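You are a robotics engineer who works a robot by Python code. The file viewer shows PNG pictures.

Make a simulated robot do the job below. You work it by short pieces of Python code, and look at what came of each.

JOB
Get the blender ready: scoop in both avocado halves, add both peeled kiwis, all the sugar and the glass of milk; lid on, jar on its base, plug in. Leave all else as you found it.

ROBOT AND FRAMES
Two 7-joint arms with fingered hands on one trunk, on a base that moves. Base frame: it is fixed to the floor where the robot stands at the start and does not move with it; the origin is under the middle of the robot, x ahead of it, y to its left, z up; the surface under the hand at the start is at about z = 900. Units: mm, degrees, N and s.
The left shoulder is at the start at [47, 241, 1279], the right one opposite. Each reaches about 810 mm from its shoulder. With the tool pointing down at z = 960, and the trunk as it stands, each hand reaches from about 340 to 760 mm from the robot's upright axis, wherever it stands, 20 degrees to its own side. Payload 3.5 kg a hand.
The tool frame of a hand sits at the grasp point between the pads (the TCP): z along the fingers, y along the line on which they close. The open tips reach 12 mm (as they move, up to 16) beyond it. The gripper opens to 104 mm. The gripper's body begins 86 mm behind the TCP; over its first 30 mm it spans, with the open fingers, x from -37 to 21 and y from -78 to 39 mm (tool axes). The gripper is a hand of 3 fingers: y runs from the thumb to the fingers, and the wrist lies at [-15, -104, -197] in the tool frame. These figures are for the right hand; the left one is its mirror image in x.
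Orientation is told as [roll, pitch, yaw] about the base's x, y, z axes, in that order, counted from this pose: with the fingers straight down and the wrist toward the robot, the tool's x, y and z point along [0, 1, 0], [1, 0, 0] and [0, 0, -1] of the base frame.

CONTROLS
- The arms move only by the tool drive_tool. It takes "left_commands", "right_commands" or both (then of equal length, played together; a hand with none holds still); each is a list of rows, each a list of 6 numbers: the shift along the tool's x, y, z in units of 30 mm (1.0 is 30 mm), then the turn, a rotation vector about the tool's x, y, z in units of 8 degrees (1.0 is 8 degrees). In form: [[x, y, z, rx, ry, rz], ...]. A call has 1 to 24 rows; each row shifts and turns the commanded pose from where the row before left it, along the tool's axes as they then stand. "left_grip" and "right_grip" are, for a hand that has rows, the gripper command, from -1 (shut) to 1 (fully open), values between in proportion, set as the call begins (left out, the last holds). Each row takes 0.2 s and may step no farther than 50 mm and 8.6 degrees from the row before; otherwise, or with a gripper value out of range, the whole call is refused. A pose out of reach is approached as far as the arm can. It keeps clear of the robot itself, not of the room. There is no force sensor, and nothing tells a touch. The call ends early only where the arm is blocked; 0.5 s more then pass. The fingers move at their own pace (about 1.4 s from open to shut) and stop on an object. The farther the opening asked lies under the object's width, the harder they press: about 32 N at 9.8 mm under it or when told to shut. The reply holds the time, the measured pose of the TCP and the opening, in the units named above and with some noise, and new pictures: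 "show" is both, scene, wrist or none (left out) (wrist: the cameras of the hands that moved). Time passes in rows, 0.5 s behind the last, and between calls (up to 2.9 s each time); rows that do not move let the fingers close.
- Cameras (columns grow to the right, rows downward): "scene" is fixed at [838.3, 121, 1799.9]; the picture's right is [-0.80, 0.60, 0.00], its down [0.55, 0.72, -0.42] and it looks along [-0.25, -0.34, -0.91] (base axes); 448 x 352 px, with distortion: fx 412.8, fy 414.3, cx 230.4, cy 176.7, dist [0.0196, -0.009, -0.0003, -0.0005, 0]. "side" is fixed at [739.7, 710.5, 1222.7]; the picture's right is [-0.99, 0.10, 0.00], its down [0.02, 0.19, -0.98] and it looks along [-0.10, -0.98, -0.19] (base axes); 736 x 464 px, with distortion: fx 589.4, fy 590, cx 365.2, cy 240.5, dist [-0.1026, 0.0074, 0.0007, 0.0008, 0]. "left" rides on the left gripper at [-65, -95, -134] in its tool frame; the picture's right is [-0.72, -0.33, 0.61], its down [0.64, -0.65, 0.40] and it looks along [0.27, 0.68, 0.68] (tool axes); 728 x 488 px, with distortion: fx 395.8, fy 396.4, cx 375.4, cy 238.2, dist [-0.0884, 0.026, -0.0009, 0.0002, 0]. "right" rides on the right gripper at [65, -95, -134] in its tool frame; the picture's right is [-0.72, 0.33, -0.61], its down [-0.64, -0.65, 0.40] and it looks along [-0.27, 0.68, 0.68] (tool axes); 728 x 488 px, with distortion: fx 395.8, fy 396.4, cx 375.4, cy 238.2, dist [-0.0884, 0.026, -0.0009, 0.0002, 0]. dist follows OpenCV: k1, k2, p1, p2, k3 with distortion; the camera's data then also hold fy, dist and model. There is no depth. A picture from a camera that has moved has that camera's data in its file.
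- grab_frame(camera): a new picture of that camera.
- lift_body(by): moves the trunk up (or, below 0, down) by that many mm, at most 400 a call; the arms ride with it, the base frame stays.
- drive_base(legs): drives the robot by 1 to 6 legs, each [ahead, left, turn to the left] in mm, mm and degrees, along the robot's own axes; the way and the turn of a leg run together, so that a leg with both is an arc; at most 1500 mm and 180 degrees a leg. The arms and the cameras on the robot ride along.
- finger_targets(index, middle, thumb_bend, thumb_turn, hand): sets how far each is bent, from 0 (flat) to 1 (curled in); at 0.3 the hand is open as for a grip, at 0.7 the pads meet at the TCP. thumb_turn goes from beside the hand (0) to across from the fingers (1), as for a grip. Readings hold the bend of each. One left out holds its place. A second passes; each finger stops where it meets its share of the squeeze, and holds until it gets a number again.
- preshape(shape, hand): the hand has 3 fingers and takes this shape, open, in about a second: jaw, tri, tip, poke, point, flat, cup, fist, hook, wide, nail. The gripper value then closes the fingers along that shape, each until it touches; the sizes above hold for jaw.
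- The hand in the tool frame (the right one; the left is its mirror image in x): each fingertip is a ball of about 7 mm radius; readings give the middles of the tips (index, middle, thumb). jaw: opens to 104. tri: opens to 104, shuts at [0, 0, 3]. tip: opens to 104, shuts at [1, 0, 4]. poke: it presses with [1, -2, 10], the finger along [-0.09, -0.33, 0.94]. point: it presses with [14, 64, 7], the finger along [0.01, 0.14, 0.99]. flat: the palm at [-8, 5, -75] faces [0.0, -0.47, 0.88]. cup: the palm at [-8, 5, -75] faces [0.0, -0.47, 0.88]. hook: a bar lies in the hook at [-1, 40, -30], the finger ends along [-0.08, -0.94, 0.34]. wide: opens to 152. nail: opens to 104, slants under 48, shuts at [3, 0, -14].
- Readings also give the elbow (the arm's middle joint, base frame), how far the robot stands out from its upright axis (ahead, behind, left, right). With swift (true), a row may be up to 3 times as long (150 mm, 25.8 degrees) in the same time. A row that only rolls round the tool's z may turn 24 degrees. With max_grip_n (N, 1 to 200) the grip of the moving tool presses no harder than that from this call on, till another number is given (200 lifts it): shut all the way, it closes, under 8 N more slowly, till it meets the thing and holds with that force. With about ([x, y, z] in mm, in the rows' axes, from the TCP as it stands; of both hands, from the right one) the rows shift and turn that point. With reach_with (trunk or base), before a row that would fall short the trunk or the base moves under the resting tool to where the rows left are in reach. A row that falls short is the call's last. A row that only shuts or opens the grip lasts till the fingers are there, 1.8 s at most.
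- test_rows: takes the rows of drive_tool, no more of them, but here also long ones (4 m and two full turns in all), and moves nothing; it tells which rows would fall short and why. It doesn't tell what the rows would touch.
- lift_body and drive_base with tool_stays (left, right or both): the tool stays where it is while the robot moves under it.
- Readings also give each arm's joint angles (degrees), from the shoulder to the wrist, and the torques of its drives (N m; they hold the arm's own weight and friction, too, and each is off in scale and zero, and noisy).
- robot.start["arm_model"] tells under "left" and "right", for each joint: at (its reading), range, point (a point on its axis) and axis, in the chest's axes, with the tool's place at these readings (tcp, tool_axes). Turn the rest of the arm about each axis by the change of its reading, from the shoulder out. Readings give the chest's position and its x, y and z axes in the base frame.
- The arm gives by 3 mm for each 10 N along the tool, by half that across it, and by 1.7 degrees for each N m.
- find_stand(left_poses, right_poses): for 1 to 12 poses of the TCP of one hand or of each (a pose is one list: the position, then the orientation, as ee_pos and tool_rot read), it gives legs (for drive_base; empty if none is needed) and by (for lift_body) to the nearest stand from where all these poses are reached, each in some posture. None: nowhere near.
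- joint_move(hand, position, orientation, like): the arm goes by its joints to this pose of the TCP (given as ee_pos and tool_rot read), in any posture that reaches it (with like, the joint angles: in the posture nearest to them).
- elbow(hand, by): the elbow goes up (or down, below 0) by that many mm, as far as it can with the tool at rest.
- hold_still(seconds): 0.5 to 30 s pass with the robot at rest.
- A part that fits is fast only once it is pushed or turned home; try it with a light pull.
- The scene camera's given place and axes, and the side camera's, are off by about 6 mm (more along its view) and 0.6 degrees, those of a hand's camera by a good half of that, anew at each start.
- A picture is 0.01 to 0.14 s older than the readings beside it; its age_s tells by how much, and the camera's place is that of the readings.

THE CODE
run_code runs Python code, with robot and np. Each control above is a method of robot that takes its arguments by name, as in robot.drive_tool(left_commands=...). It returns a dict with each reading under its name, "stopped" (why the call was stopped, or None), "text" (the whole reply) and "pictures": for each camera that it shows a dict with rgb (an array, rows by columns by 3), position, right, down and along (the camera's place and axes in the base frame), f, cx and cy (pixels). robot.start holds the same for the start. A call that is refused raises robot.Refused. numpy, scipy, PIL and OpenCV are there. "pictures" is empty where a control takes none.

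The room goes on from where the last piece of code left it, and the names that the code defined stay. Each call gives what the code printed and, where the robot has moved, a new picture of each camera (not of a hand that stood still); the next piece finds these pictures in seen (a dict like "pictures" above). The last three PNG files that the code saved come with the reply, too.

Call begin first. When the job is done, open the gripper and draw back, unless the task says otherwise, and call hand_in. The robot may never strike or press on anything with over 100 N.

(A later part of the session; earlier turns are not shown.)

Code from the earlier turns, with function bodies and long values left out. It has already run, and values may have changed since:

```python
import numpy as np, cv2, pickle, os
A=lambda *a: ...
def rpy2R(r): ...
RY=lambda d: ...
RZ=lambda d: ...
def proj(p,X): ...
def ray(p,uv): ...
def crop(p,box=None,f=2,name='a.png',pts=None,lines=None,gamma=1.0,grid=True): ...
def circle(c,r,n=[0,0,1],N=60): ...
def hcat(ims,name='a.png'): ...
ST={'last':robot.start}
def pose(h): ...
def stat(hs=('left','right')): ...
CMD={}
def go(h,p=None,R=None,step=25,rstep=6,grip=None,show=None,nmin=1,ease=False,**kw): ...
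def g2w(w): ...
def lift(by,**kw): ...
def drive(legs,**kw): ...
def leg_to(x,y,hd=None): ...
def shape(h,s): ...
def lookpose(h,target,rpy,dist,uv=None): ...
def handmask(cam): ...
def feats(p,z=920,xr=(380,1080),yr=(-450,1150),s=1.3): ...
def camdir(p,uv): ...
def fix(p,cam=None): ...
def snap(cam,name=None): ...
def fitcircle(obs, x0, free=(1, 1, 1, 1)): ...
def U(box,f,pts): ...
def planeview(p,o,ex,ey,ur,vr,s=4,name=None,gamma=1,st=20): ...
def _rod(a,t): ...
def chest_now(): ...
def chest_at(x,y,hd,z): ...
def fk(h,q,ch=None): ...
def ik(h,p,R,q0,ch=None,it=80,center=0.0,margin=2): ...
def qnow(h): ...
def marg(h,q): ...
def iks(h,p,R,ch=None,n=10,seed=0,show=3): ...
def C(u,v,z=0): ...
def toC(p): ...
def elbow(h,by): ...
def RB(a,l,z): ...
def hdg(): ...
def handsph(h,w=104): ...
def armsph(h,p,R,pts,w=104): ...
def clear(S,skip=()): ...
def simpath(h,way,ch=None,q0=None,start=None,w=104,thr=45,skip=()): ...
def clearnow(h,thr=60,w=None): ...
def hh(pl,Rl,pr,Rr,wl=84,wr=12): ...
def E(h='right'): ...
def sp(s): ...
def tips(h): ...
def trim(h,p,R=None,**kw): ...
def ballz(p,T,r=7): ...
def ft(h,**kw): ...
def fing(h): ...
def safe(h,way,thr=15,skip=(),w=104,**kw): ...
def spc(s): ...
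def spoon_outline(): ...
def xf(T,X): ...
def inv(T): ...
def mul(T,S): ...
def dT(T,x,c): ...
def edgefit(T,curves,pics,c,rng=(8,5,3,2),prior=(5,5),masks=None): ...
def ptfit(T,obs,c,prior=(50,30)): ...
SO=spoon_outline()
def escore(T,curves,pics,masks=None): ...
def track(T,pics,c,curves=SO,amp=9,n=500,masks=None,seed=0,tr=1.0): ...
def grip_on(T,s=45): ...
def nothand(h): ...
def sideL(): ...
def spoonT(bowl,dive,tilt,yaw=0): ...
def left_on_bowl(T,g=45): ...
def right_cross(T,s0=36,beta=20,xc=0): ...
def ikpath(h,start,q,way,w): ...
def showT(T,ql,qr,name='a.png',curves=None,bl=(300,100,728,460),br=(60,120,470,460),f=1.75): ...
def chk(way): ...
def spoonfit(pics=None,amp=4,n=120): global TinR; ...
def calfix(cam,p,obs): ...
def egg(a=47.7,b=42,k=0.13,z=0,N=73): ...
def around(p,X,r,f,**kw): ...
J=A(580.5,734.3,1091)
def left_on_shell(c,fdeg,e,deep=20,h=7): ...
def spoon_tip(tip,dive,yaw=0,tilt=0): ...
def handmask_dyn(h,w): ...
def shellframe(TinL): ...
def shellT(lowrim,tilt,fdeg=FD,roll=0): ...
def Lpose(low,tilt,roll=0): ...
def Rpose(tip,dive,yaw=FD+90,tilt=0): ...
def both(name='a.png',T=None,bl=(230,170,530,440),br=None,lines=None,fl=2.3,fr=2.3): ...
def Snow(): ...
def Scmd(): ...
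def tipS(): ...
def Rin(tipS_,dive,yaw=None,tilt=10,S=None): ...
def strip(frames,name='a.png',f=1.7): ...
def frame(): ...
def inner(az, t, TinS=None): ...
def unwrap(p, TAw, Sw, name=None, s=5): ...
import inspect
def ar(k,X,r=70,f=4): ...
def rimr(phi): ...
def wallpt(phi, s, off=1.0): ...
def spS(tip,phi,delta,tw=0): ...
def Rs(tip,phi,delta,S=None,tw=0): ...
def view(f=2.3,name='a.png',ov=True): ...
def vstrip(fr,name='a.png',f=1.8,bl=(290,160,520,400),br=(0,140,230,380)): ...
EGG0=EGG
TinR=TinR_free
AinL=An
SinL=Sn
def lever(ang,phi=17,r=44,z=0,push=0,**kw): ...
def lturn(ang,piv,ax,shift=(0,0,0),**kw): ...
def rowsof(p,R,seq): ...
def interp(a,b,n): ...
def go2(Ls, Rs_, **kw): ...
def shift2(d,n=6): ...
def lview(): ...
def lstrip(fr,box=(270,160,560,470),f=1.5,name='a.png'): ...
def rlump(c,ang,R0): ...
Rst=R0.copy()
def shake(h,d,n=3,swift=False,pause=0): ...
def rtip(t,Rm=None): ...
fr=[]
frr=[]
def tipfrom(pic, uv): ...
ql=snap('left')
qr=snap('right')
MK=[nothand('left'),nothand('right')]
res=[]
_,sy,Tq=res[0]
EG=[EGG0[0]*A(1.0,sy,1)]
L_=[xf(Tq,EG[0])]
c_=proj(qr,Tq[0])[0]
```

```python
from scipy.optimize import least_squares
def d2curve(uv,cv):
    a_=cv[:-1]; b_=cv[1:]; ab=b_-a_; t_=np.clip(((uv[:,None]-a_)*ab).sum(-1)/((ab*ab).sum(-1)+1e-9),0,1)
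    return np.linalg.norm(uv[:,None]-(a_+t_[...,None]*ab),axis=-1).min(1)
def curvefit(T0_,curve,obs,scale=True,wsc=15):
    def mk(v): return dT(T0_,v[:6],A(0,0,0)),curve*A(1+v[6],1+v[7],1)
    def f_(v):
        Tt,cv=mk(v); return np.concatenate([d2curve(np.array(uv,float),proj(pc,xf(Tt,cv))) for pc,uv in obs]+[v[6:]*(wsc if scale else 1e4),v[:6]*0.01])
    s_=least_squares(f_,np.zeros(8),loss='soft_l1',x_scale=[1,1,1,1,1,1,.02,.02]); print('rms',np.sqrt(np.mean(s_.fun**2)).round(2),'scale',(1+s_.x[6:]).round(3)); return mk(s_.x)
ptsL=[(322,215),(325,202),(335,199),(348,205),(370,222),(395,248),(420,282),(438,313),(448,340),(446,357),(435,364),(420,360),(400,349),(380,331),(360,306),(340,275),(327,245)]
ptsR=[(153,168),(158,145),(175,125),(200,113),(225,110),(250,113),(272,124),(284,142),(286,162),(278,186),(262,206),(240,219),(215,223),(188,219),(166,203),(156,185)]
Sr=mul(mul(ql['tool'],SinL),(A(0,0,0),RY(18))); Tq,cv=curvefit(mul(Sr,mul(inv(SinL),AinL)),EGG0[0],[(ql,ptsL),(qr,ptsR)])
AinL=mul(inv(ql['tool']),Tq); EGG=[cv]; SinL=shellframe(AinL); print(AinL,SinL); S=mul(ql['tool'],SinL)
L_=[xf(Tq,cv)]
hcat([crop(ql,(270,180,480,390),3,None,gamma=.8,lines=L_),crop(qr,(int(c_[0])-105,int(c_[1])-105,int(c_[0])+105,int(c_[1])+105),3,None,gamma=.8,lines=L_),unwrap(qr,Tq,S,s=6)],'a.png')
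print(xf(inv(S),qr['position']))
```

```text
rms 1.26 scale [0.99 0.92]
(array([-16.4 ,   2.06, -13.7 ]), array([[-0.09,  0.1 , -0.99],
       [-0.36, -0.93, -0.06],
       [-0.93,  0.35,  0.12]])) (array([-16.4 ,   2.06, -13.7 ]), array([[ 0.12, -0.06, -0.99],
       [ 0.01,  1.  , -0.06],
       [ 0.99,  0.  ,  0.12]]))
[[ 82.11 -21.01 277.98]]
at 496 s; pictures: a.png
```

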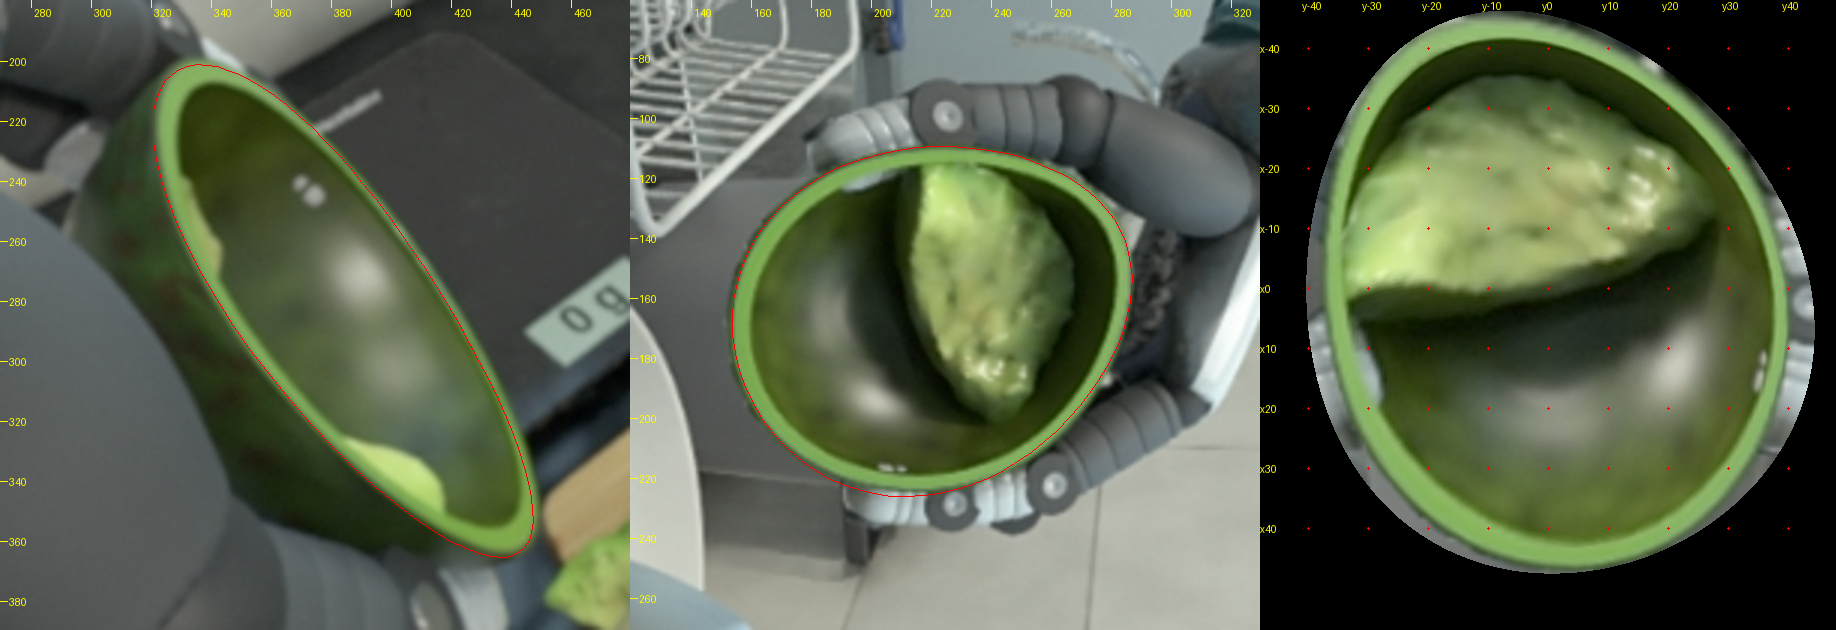

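```python
FD=-90
safe('right',[Rpose((560,680,1235),45,0,0)],thr=15,w=12,step=20)
p_,R_=CMD['left']; safe('left',[(p_+A(-40,-20,30),R_)],thr=15,w=84,step=20)
drive([[70,0,0]]); stat()
for tilt in (10,20):
    Sw=mul((A(582,755,1190),RZ(FD)@RY(tilt)),(A(0,0,0),np.eye(3))); Lp=mul(Sw,inv(SinL)); qL,eL=ik('left',*Lp,qnow('left'))
    print(tilt,np.round(qL),round(eL,1),{k:v for k,v in clear(armsph('left',*Lp,fk('left',qL)[2],84)).items() if v[0]<60})
    q_=qnow('right')
    for tp,dl in (((15,-3,-22),50),((0,-4,-29),36),((-22,-5,-24),20)):
        Rp=Rs(A(tp),0,dl,Sw); q_,e_=ik('right',*Rp,q_); print('   ',np.round(q_),round(e_,1),hh(*Lp,*Rp),{k:v for k,v in clear(armsph('right',*Rp,fk('right',q_)[2],12)).items() if v[0]<60})
```

```text
right at [ 558.   582.8 1331.7] [-66.7 -58.3  96.3] w 0.2 err [ 0.75 -0.41  1.33] [ 0.03 -0.09  0.1 ]
left at [ 533.3  857.9 1216.3] [-33.   -1.4  -8.6] w 59.0 err [ 0.51 -0.68  1.46] [ 0.01 -0.35  0.02]
base [64.1, 704.1, 6.9]
left [605.0, 866.7, 1215.5] [-33.1, -1.3, -8.6] w 58.9 q [77.9, 41.5, -67.7, 90.8, 83.6, -53.8, 40.8] elb [284.1, 1156.7, 1315.2]
right [627.0, 590.2, 1330.8] [-66.7, -58.3, 96.2] w 0.2 q [30.9, 50.0, -26.3, 117.4, 9.3, -3.3, 20.5] elb [268.5, 262.0, 1196.2]
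t 502.0 base [64.1, 704.1, 6.9] chest [79.5, 705.6, 1365.0]
10 [ 43.  30. -55.  92. 104. -16.  36.] 0.1 {'jar': (56, 'hand5'), 'jarh': (58, 'hand3')}
    [ 11.  32. -21. 122.  -2.   1.  12.] 0.1 (113, 'hand8', 'hand11') {}
    [  3.  20. -16. 112.  -3.  17.  11.] 0.0 (98, 'hand8', 'hand11') {}
    [  1.   7. -15. 100.   0.  34.  11.] 0.0 (81, 'hand8', 'hand11') {}
20 [ 52.  35. -64.  96.  80. -17.  63.] 0.0 {'jar': (58, 'hand8')}
    [  5.  24. -17. 116.  -2.  13.  12.] 0.0 (113, 'hand8', 'hand11') {}
    [  1.  13. -15. 105.  -0.  29.  11.] 0.0 (98, 'hand8', 'hand11') {}
    [  2.   2. -14.  92.   4.  44.  11.] 0.0 (81, 'hand8', 'hand11') {'jar': (45, 'hand10')}
at 502 s; pictures: scene, right, left, side
```

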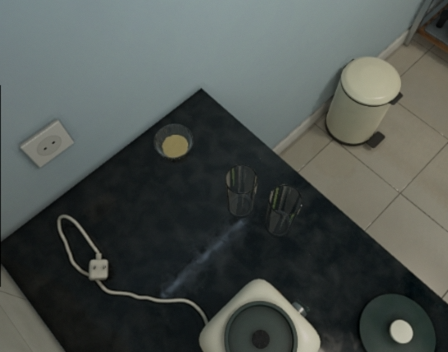

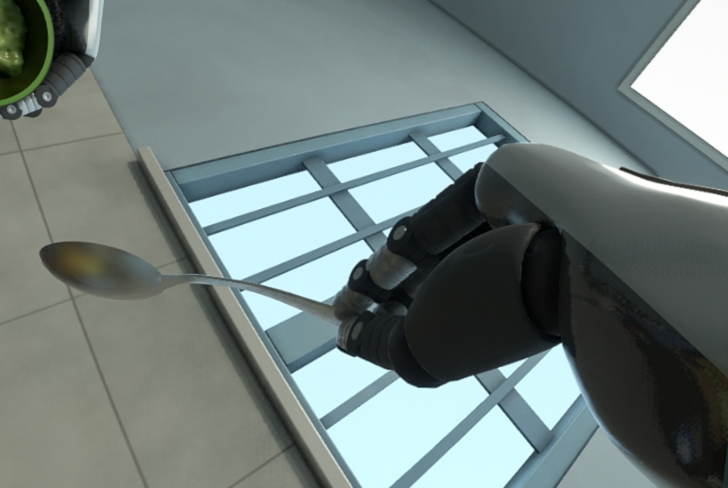

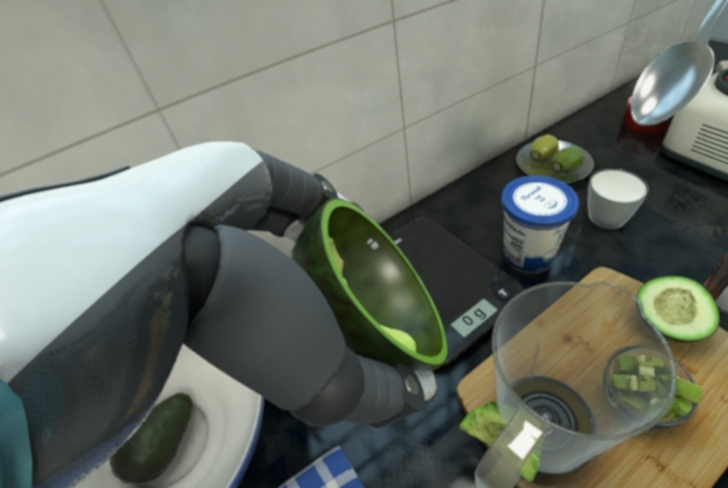

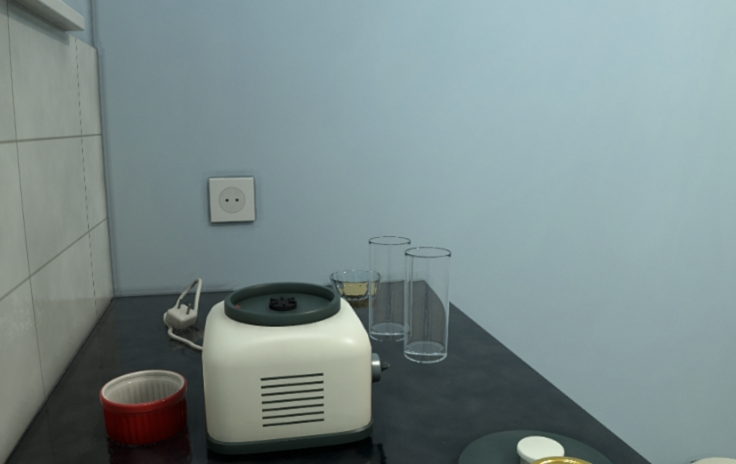

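```python
Sw=(A(582,755,1192),RZ(FD)@RY(13))
safe('right',[Rpose((585,640,1240),45,0,0)],thr=15,w=12,step=20)
safe('left',[mul(Sw,inv(SinL))],thr=15,w=84,step=15,rstep=5); S=Snow()
safe('right',[Rs(A(35,-3,25),0,52,S),Rs(A(24,-3,2),0,50,S)],thr=15,w=12,step=15)
Ts,ps=spoonfit('both'); print(xf(mul(inv(S),Ts),A(168,0,7.7)))
fr=[view()]
for tp,dl in (((12,-4,-22),48),((2,-4,-28),38),((-8,-4,-29),30)):
    go('right',*Rs(A(tp),0,dl,S),step=5,rstep=3); print(tipS()); fr.append(view())
vstrip(fr,f=1.8,bl=(270,170,510,410),br=(0,130,240,370))
```

```text
right at [ 581.   543.2 1334.6] [-66.7 -58.3  96.2] w 0.2 err [-1.25 -0.01 -0.77] [ 0.03 -0.09 -0.  ]
left at [ 577.9  743.1 1172.4] [-83.6   3.4   0.7] w 58.8 err [-1.09 -0.06 -1.94] [0.08 0.1  0.33]
right at [ 576.   620.7 1268.7] [-68.6 -66.   98. ] w 0.2 err [-0.02 -1.13  1.3 ] [-0.3  -0.13 -0.22]
tip in tool [116.91 -28.14  63.15] normal [0.14 0.97 0.21] grip at [33.77  0.14  5.17] score 7.2
[[22.54 -5.19  3.82]]
right at [ 575.4  635.6 1241.9] [-78.2 -67.1 108.5] w 0.2 err [0.63 0.01 0.05] [ 0.22  0.06 -0.09]
[ 11.84  -3.17 -21.24]
right at [ 575.4  634.6 1217.8] [-90.2 -76.  120. ] w 0.2 err [ 0.67 -0.62  0.24] [-0.15  0.18  0.02]
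[  3.03  -3.57 -27.67]
right at [ 574.2  637.8 1201.7] [-121.2  -81.9  150.3] w 0.2 err [-0.48 -0.91  0.65] [ 0.03  0.04 -0.14]
[ -6.03  -4.1  -29.9 ]
at 512 s; pictures: scene, right, left, side, a.png
```

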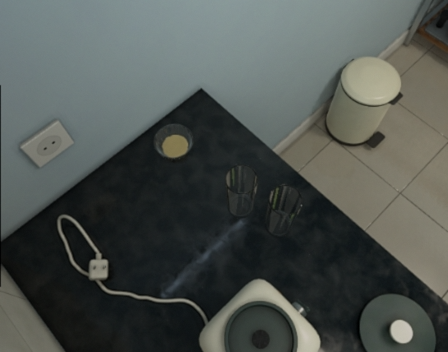

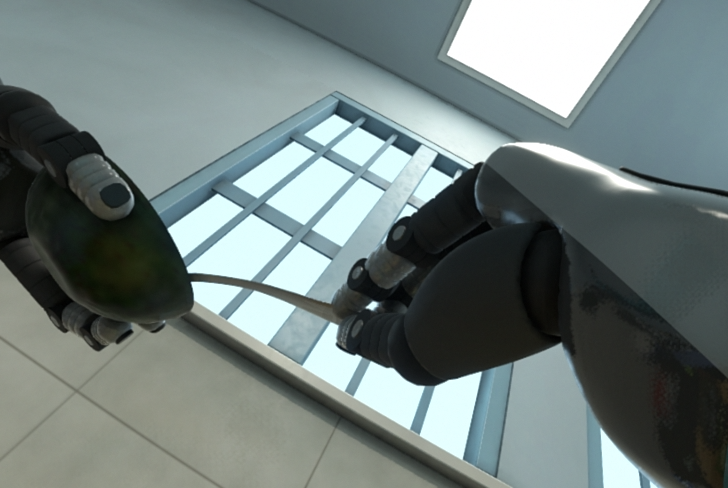

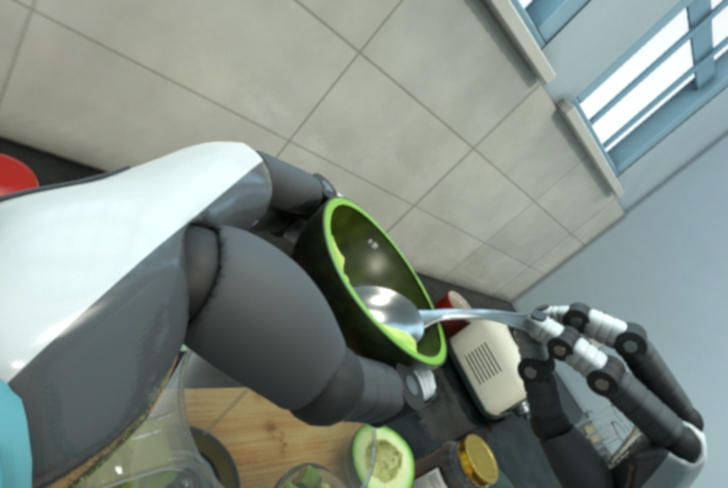

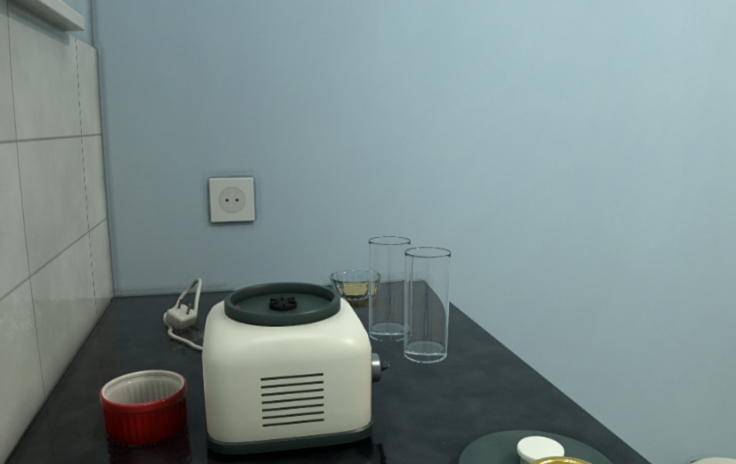

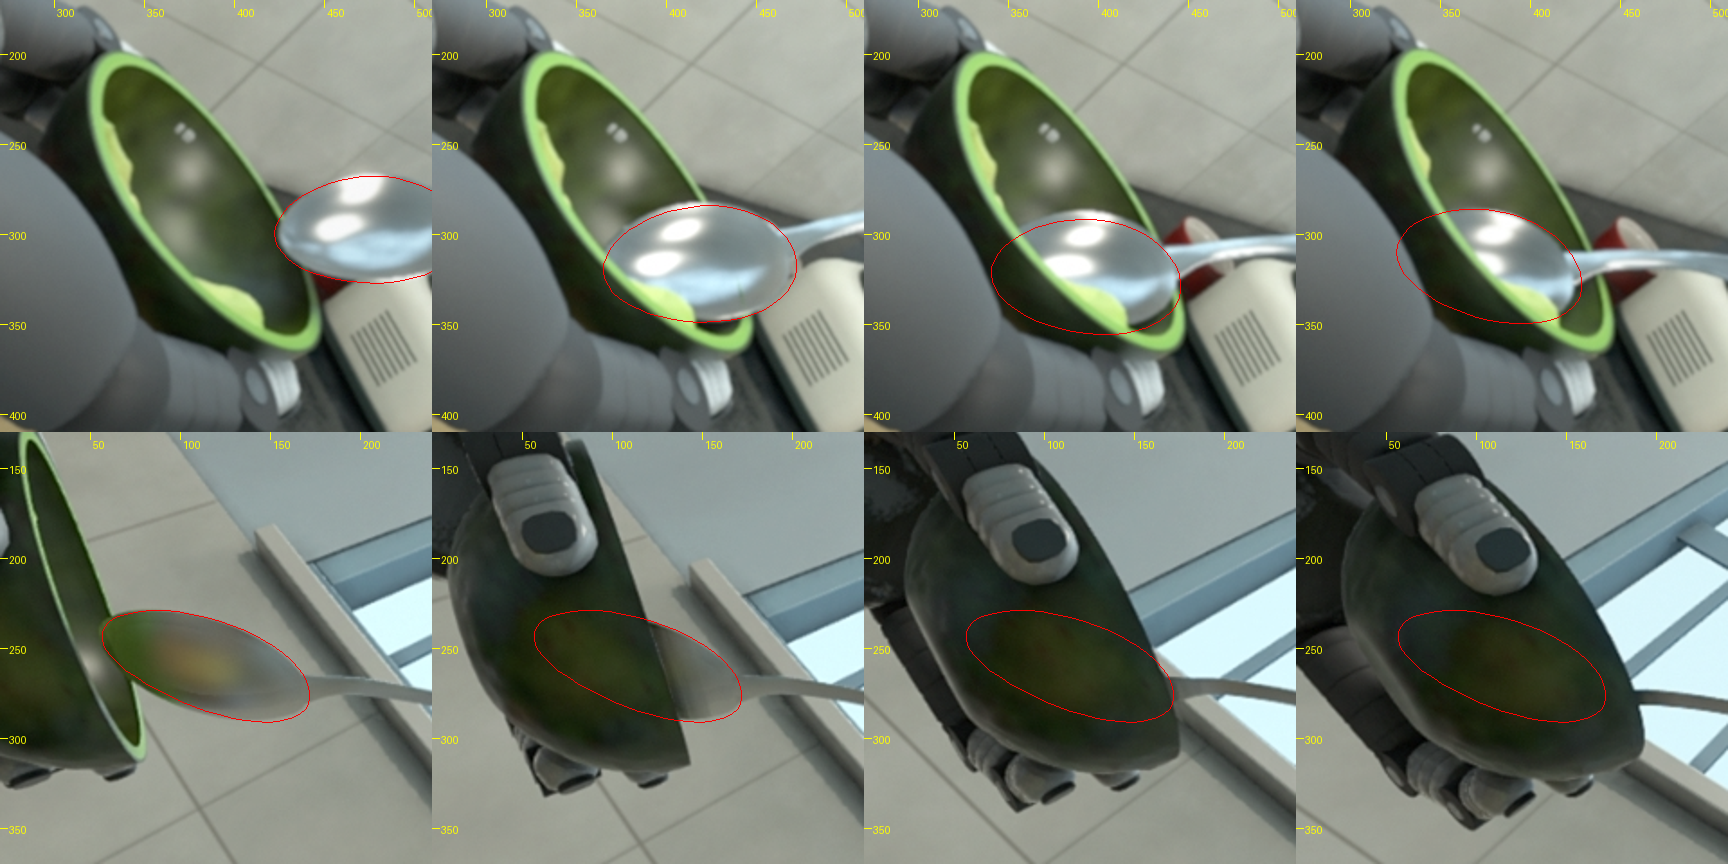

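```python
fr=[]
for tp,dl in (((-15,-4,-28.5),26),((-21,-4,-26.5),22),((-27,-4,-24),19),((-32,-4,-21),16)):
    go('right',*Rs(A(tp),0,dl,S),step=4,rstep=2.5); print(tipS(),ST['last']['left_ee_pos'],ST['last']['left_gripper_width']); fr.append(view())
vstrip(fr,f=1.8,bl=(270,170,510,410),br=(0,130,240,370))
```

```text
right at [ 574.2  643.2 1193.4] [-151.1  -82.9  179.8] w 0.2 err [-0.44  0.08 -0.52] [ 0.06 -0.05 -0.28]
[-13.96  -3.57 -30.66] [577.7, 743.7, 1174.3] 58.1
right at [ 575.5  646.3 1187.8] [ 178.8  -82.  -150.1] w 0.2 err [ 0.89 -0.57 -0.09] [ 0.06  0.1  -0.02]
[-19.48  -2.9  -28.33] [577.7, 743.6, 1174.5] 57.9
right at [ 575.2  650.2 1184.2] [ 163.   -80.  -134.5] w 0.2 err [ 0.62 -1.14 -0.42] [ 0.22  0.02 -0.02]
[-24.52  -3.24 -25.35] [577.8, 744.1, 1174.3] 57.4
right at [ 576.9  654.7 1181.7] [ 154.2  -77.8 -125.9] w 0.2 err [ 2.35 -0.4   0.12] [-0.01 -0.11 -0.06]
[-30.87  -1.31 -22.69] [577.7, 743.4, 1174.4] 56.2
at 519 s; pictures: scene, right, side, a.png
```

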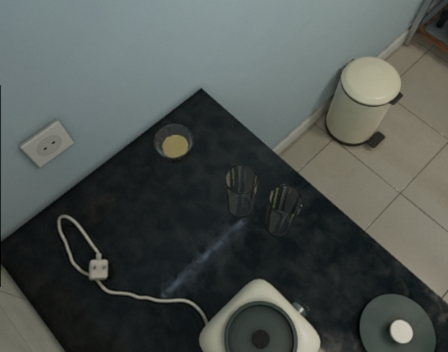

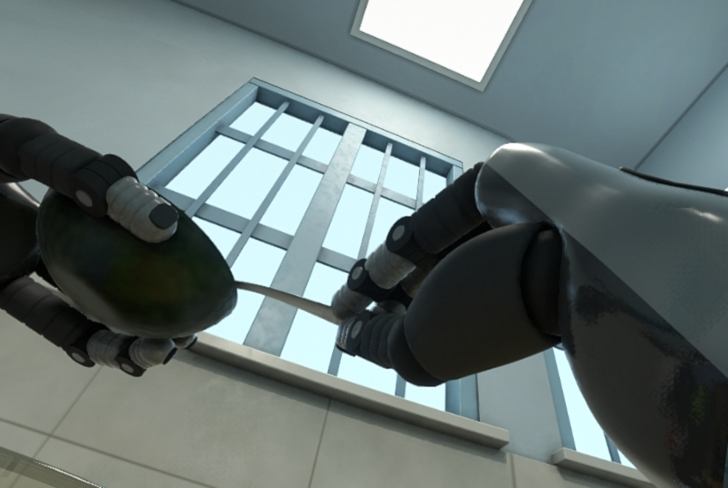

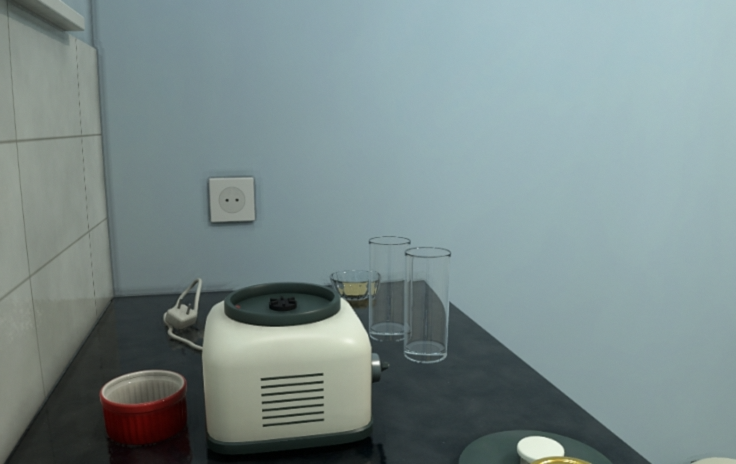

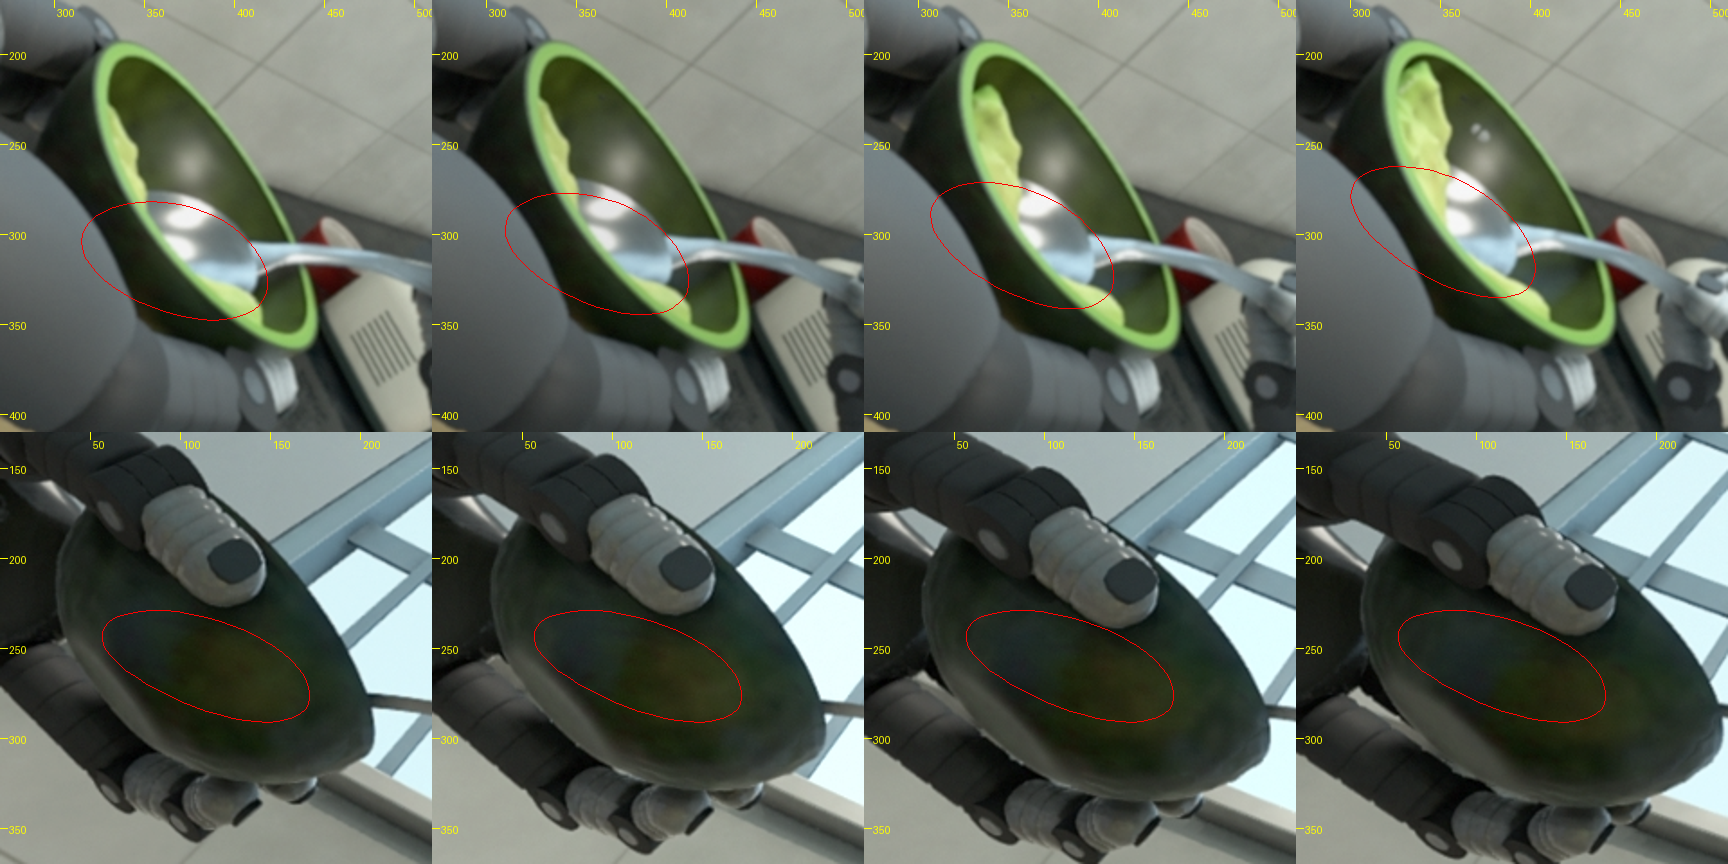

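```python
fr=[]
for tp,dl in (((-32,-4,-14),12),((-29,-4,-6),10),((-24,-4,4),10),((-18,-4,16),10)):
    go('right',*Rs(A(tp),0,dl,S),step=4,rstep=2.5); print(tipS(),ST['last']['left_ee_pos'],ST['last']['left_gripper_width']); fr.append(view())
vstrip(fr,f=1.8,bl=(270,150,510,390),br=(0,130,240,370))
```

```text
right at [ 574.5  652.7 1179.4] [ 145.3  -74.8 -117.3] w 0.2 err [-0.06 -0.82  0.48] [-0.36  0.1  -0.1 ]
[-31.27  -2.89 -16.76] [576.9, 742.4, 1174.8] 56.2
right at [ 576.6  648.8 1181.8] [ 141.4  -72.8 -113.4] w 0.2 err [ 2.01 -0.24  0.5 ] [-0.09  0.21  0.06]
[-28.81  -1.1   -8.1 ] [576.9, 742.6, 1174.7] 56.2
right at [ 575.2  640.5 1189. ] [ 141.4  -72.8 -113.4] w 0.2 err [ 0.56 -1.4  -0.91] [-0.09  0.21  0.06]
[-22.38  -2.66   0.8 ] [577.0, 742.6, 1174.7] 55.5
right at [ 575.3  632.1 1199.7] [ 141.5  -72.8 -113.5] w 0.2 err [ 0.59 -1.24 -0.54] [-0.1   0.18  0.06]
[-16.74  -2.62  13.09] [577.0, 742.5, 1174.7] 56.3
at 523 s; pictures: scene, right, side, a.png
```

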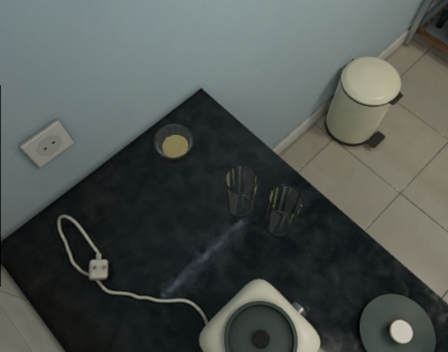

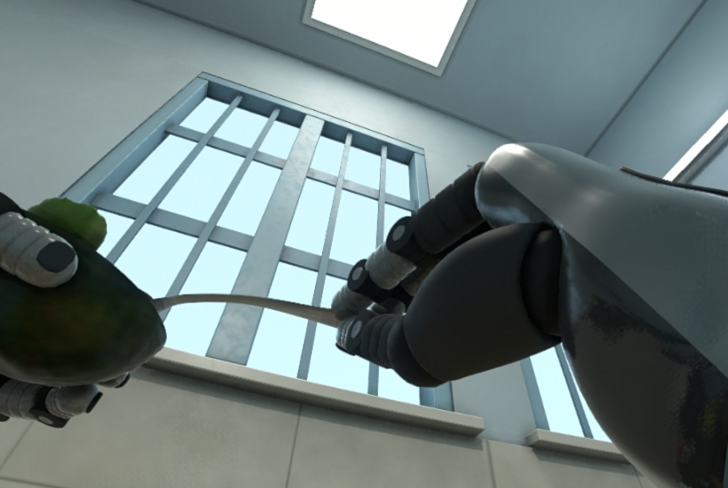

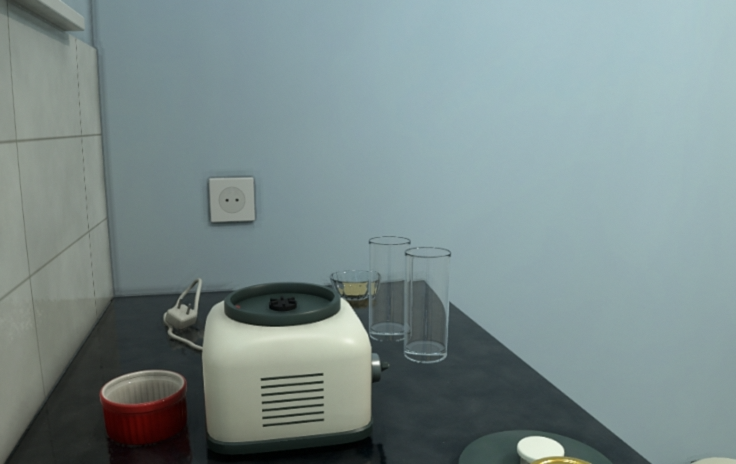

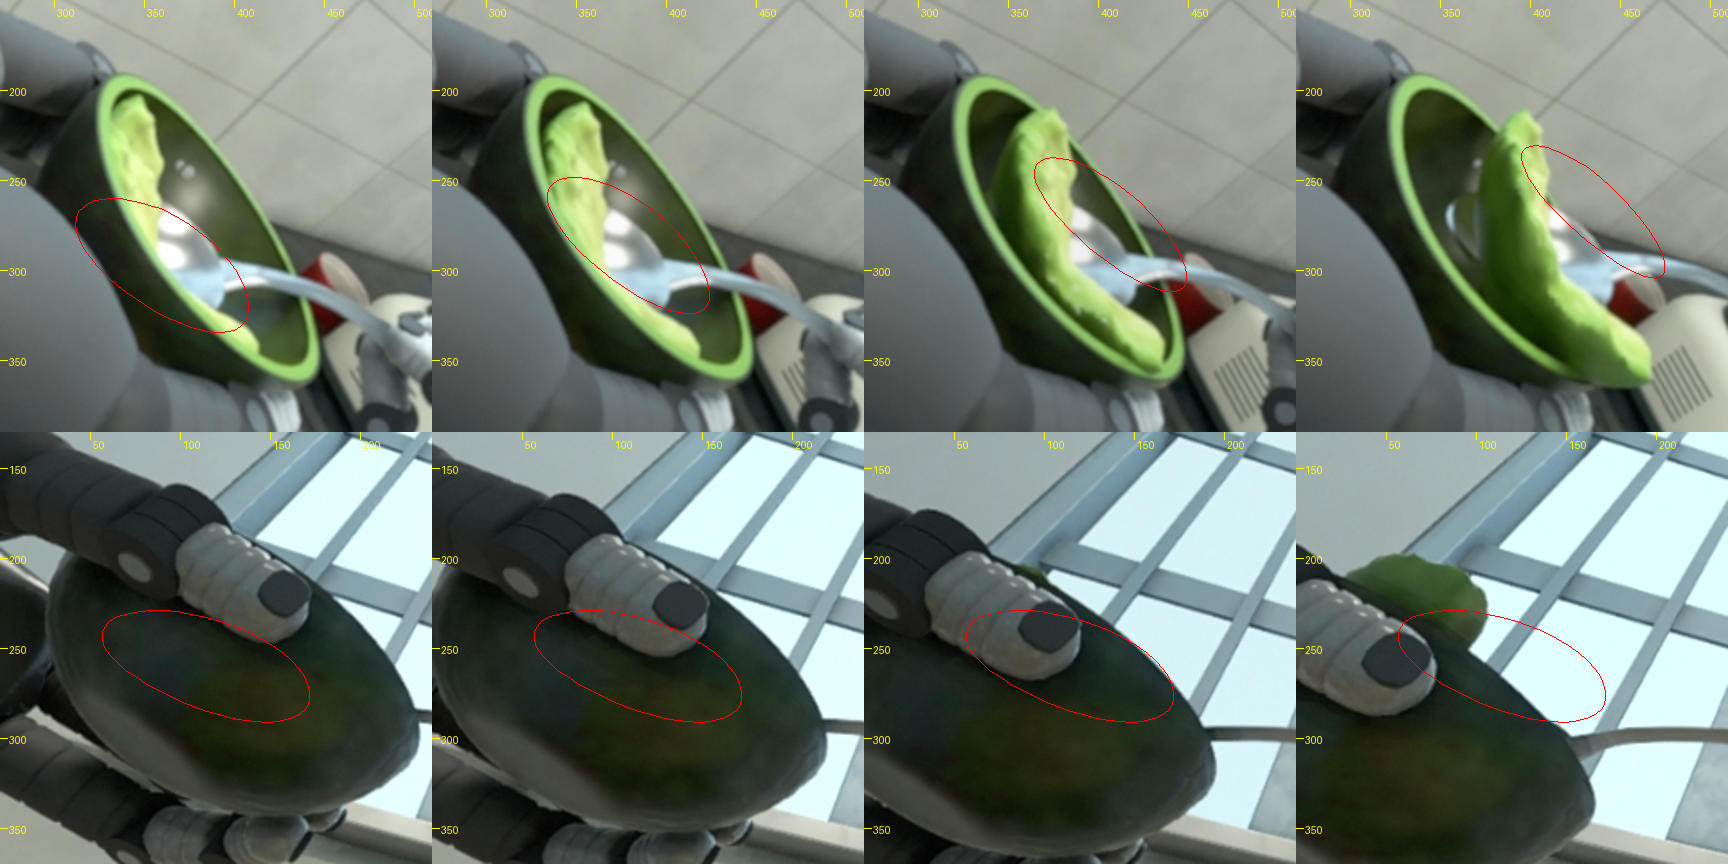

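```python
go('right',*Rs(A(-10,-4,45),0,14,S),step=6,rstep=2.5)
p_,R_=CMD['left']; safe('left',[(p_+A(0,25,-12),R_),(p_+A(0,130,0),R_)],thr=15,w=84,step=12)
TinR_free=TinR
Ts,ps=spoonfit('both',amp=10,n=400); qr,ql=ps
print(xf(Ts,A(168,0,7.7)),Ts[1])
hcat([crop(ql,(300,100,680,488),2.3,None,gamma=.8,lines=[xf(Ts,SO[1]),circle(J,60.7)]),crop(qr,(0,80,330,428),2.3,None,gamma=.8,lines=[xf(Ts,SO[1])])],'a.png')
```

```text
right at [ 576.5  618.2 1235.5] [ 149.2  -76.1 -121.1] w 0.2 err [ 1.64 -0.45 -0.65] [ 0.03 -0.12 -0.13]
left at [ 579.4  873.1 1175.2] [-83.5   3.4   0.2] w 56.9 err [ 0.41 -0.06  0.86] [ 0.18  0.1  -0.18]
tip in tool [108.78 -50.54  67.25] normal [0.26 0.92 0.31] grip at [32.31 -0.03  5.53] score 5.5
[[ 588.65  754.07 1213.43]] [[ 0.07 -1.    0.03]
 [ 0.98  0.08  0.17]
 [-0.17  0.02  0.98]]
at 531 s; pictures: scene, right, left, side, a.png
```

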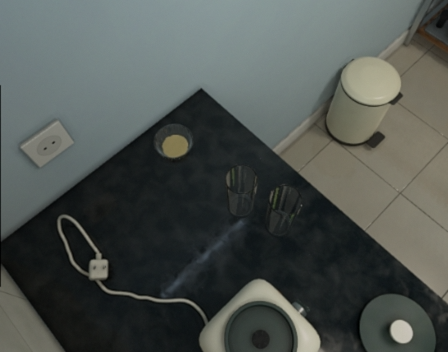

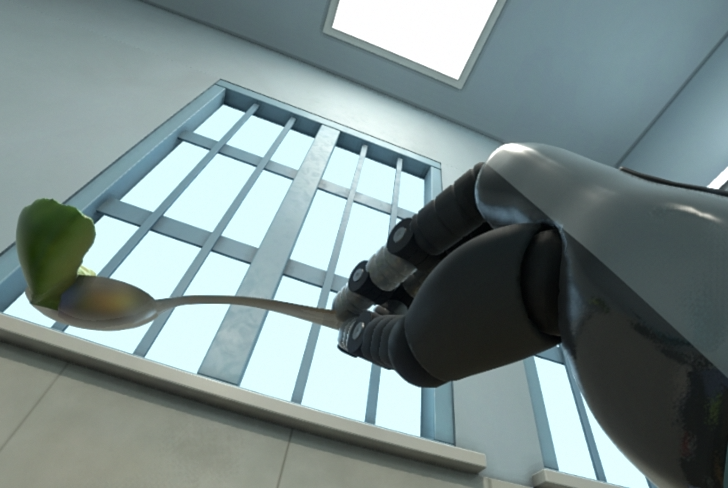

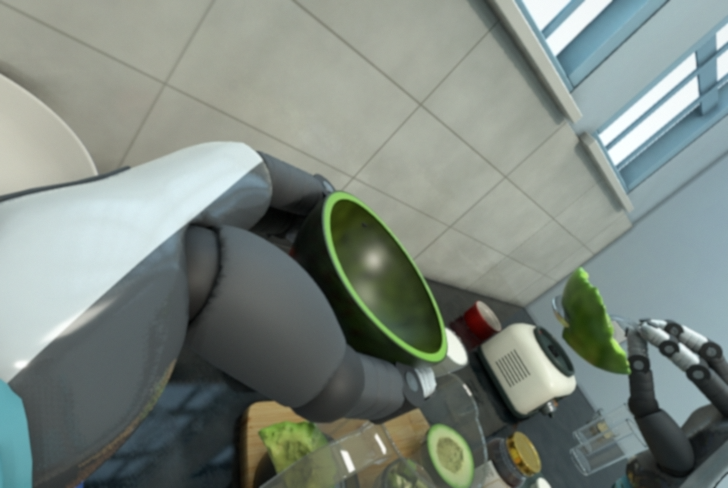

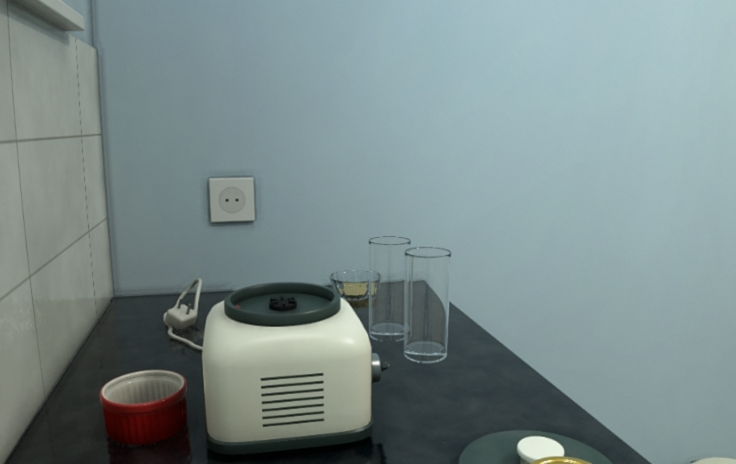

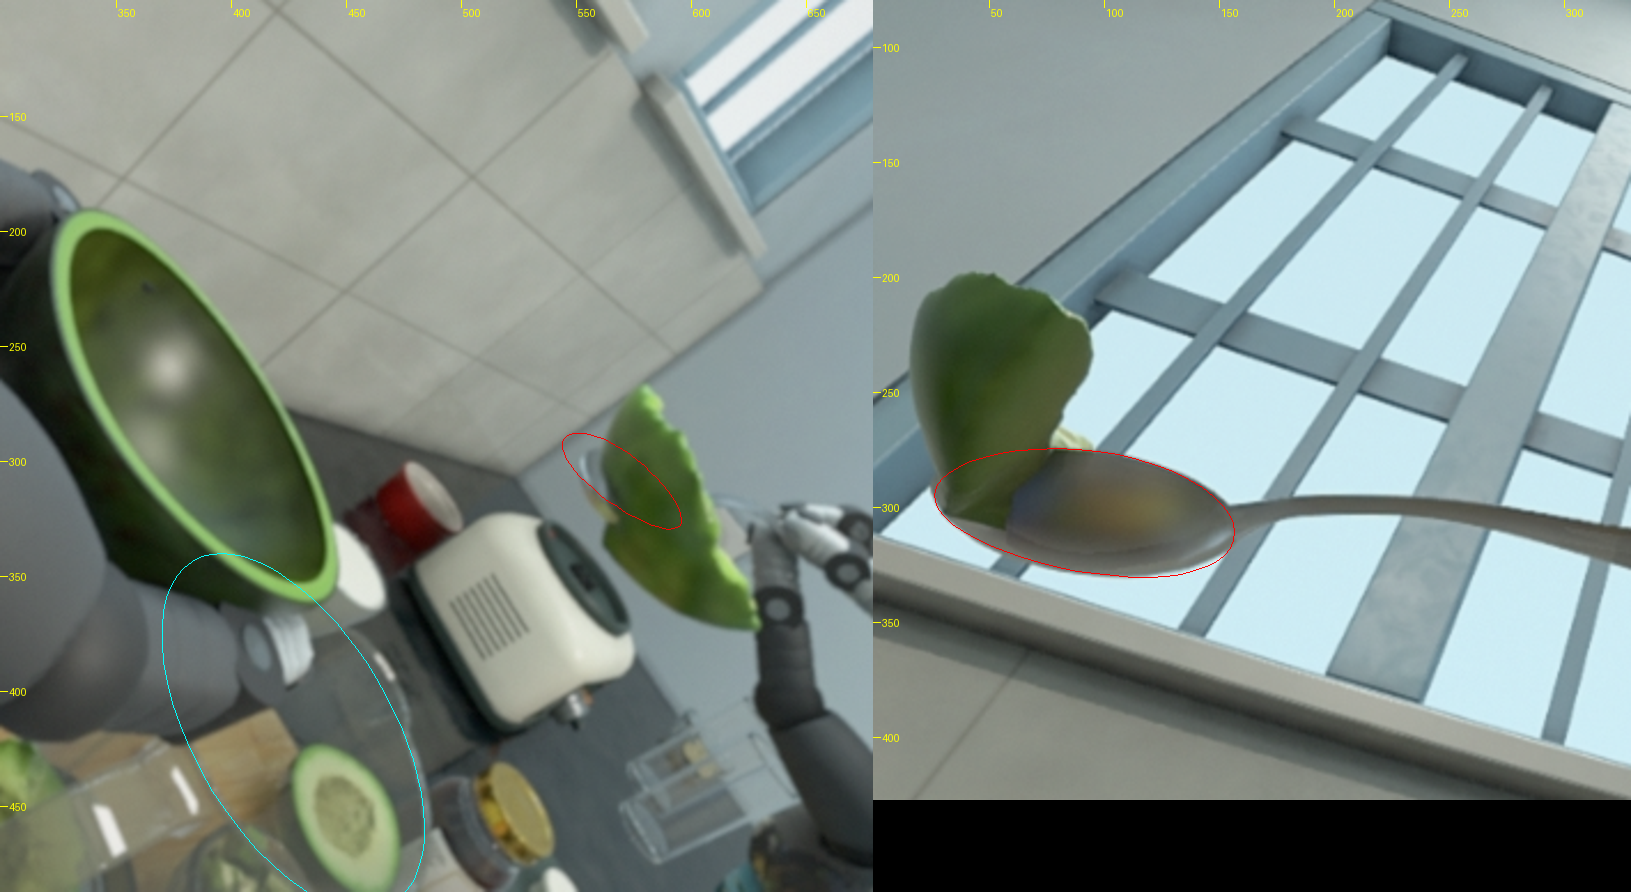

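```python
LV=(A(575,885,1190),rpy2R([-33,-1,-8.6]))
safe('left',[LV],thr=15,w=84,step=15)
TinR=TinR_free
def rimclear(Pp,h='right',w=12):
    q_,e_=ik(h,*Pp,qnow(h)); out=[]
    for c_,r_,n_ in armsph(h,*Pp,fk(h,q_)[2],w):
        rr=np.hypot(c_[0]-J[0],c_[1]-J[1]); out.append((round(np.hypot(rr-60,max(c_[2]-1091,0))-r_),n_))
    return min(out),round(e_,1)
for dv in (80,90,100):
    for yw in (0,20,35):
        print(dv,yw,[rimclear(Rpose((580,y_,955),dv,yw,0)) for y_ in (725,745,765)])
safe('right',[Rpose((580,735,1170),40,10,0),Rpose((580,735,1120),80,15,0),Rpose((580,737,1060),88,20,0)],thr=10,w=12,step=15,rstep=5)
Ts,ps=spoonfit('both',amp=6,n=300); qr,ql=ps; print(xf(Ts,A(168,0,7.7)),Ts[1])
hcat([crop(ql,(420,190,700,470),3,None,gamma=.8,lines=[xf(Ts,SO[1]),circle(J,60.7)]),crop(qr,(0,110,280,390),3,None,gamma=.8,lines=[xf(Ts,SO[1])])],'a.png')
```

```text
left at [ 573.1  885.4 1190.7] [-32.9  -0.9  -8.8] w 56.7 err [-1.9  0.4  0.7] [ 0.11  0.08 -0.2 ]
80 0 [((4, 'hand10'), np.float64(0.0)), ((-14, 'hand10'), np.float64(0.0)), ((-1, 'hand9'), np.float64(0.0))]
80 20 [((4, 'hand11'), np.float64(0.0)), ((-13, 'hand10'), np.float64(0.0)), ((-6, 'hand9'), np.float64(0.0))]
80 35 [((4, 'hand10'), np.float64(0.1)), ((-13, 'hand10'), np.float64(0.1)), ((-8, 'hand9'), np.float64(0.1))]
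90 0 [((-4, 'hand10'), np.float64(0.0)), ((4, 'hand9'), np.float64(0.0)), ((-1, 'hand7'), np.float64(0.0))]
90 20 [((-5, 'hand10'), np.float64(0.0)), ((3, 'hand9'), np.float64(0.0)), ((1, 'hand9'), np.float64(0.0))]
90 35 [((-5, 'hand10'), np.float64(0.0)), ((2, 'hand9'), np.float64(0.0)), ((2, 'hand9'), np.float64(0.0))]
100 0 [((3, 'hand6'), np.float64(0.0)), ((-7, 'hand7'), np.float64(0.0)), ((-10, 'hand8'), np.float64(0.0))]
100 20 [((2, 'hand7'), np.float64(0.0)), ((-7, 'hand7'), np.float64(0.0)), ((-11, 'hand8'), np.float64(0.0))]
100 35 [((0, 'hand7'), np.float64(0.0)), ((-7, 'hand7'), np.float64(0.0)), ((-13, 'hand8'), np.float64(0.1))]
right at [ 580.4  729.2 1195.1] [-62.9 -14.6 117.2] w 0.2 err [ 0.73 -0.3  -0.52] [-0.25  0.24 -0.11]
tip in tool [112.05 -35.11  66.61] normal [0.19 0.96 0.22] grip at [34.73  0.34  5.5 ] score 7.0
[[ 588.08  732.08 1060.41]] [[ 0.04 -0.93 -0.36]
 [ 0.   -0.36  0.93]
 [-1.   -0.04 -0.01]]
at 542 s; pictures: scene, right, left, side, a.png
```

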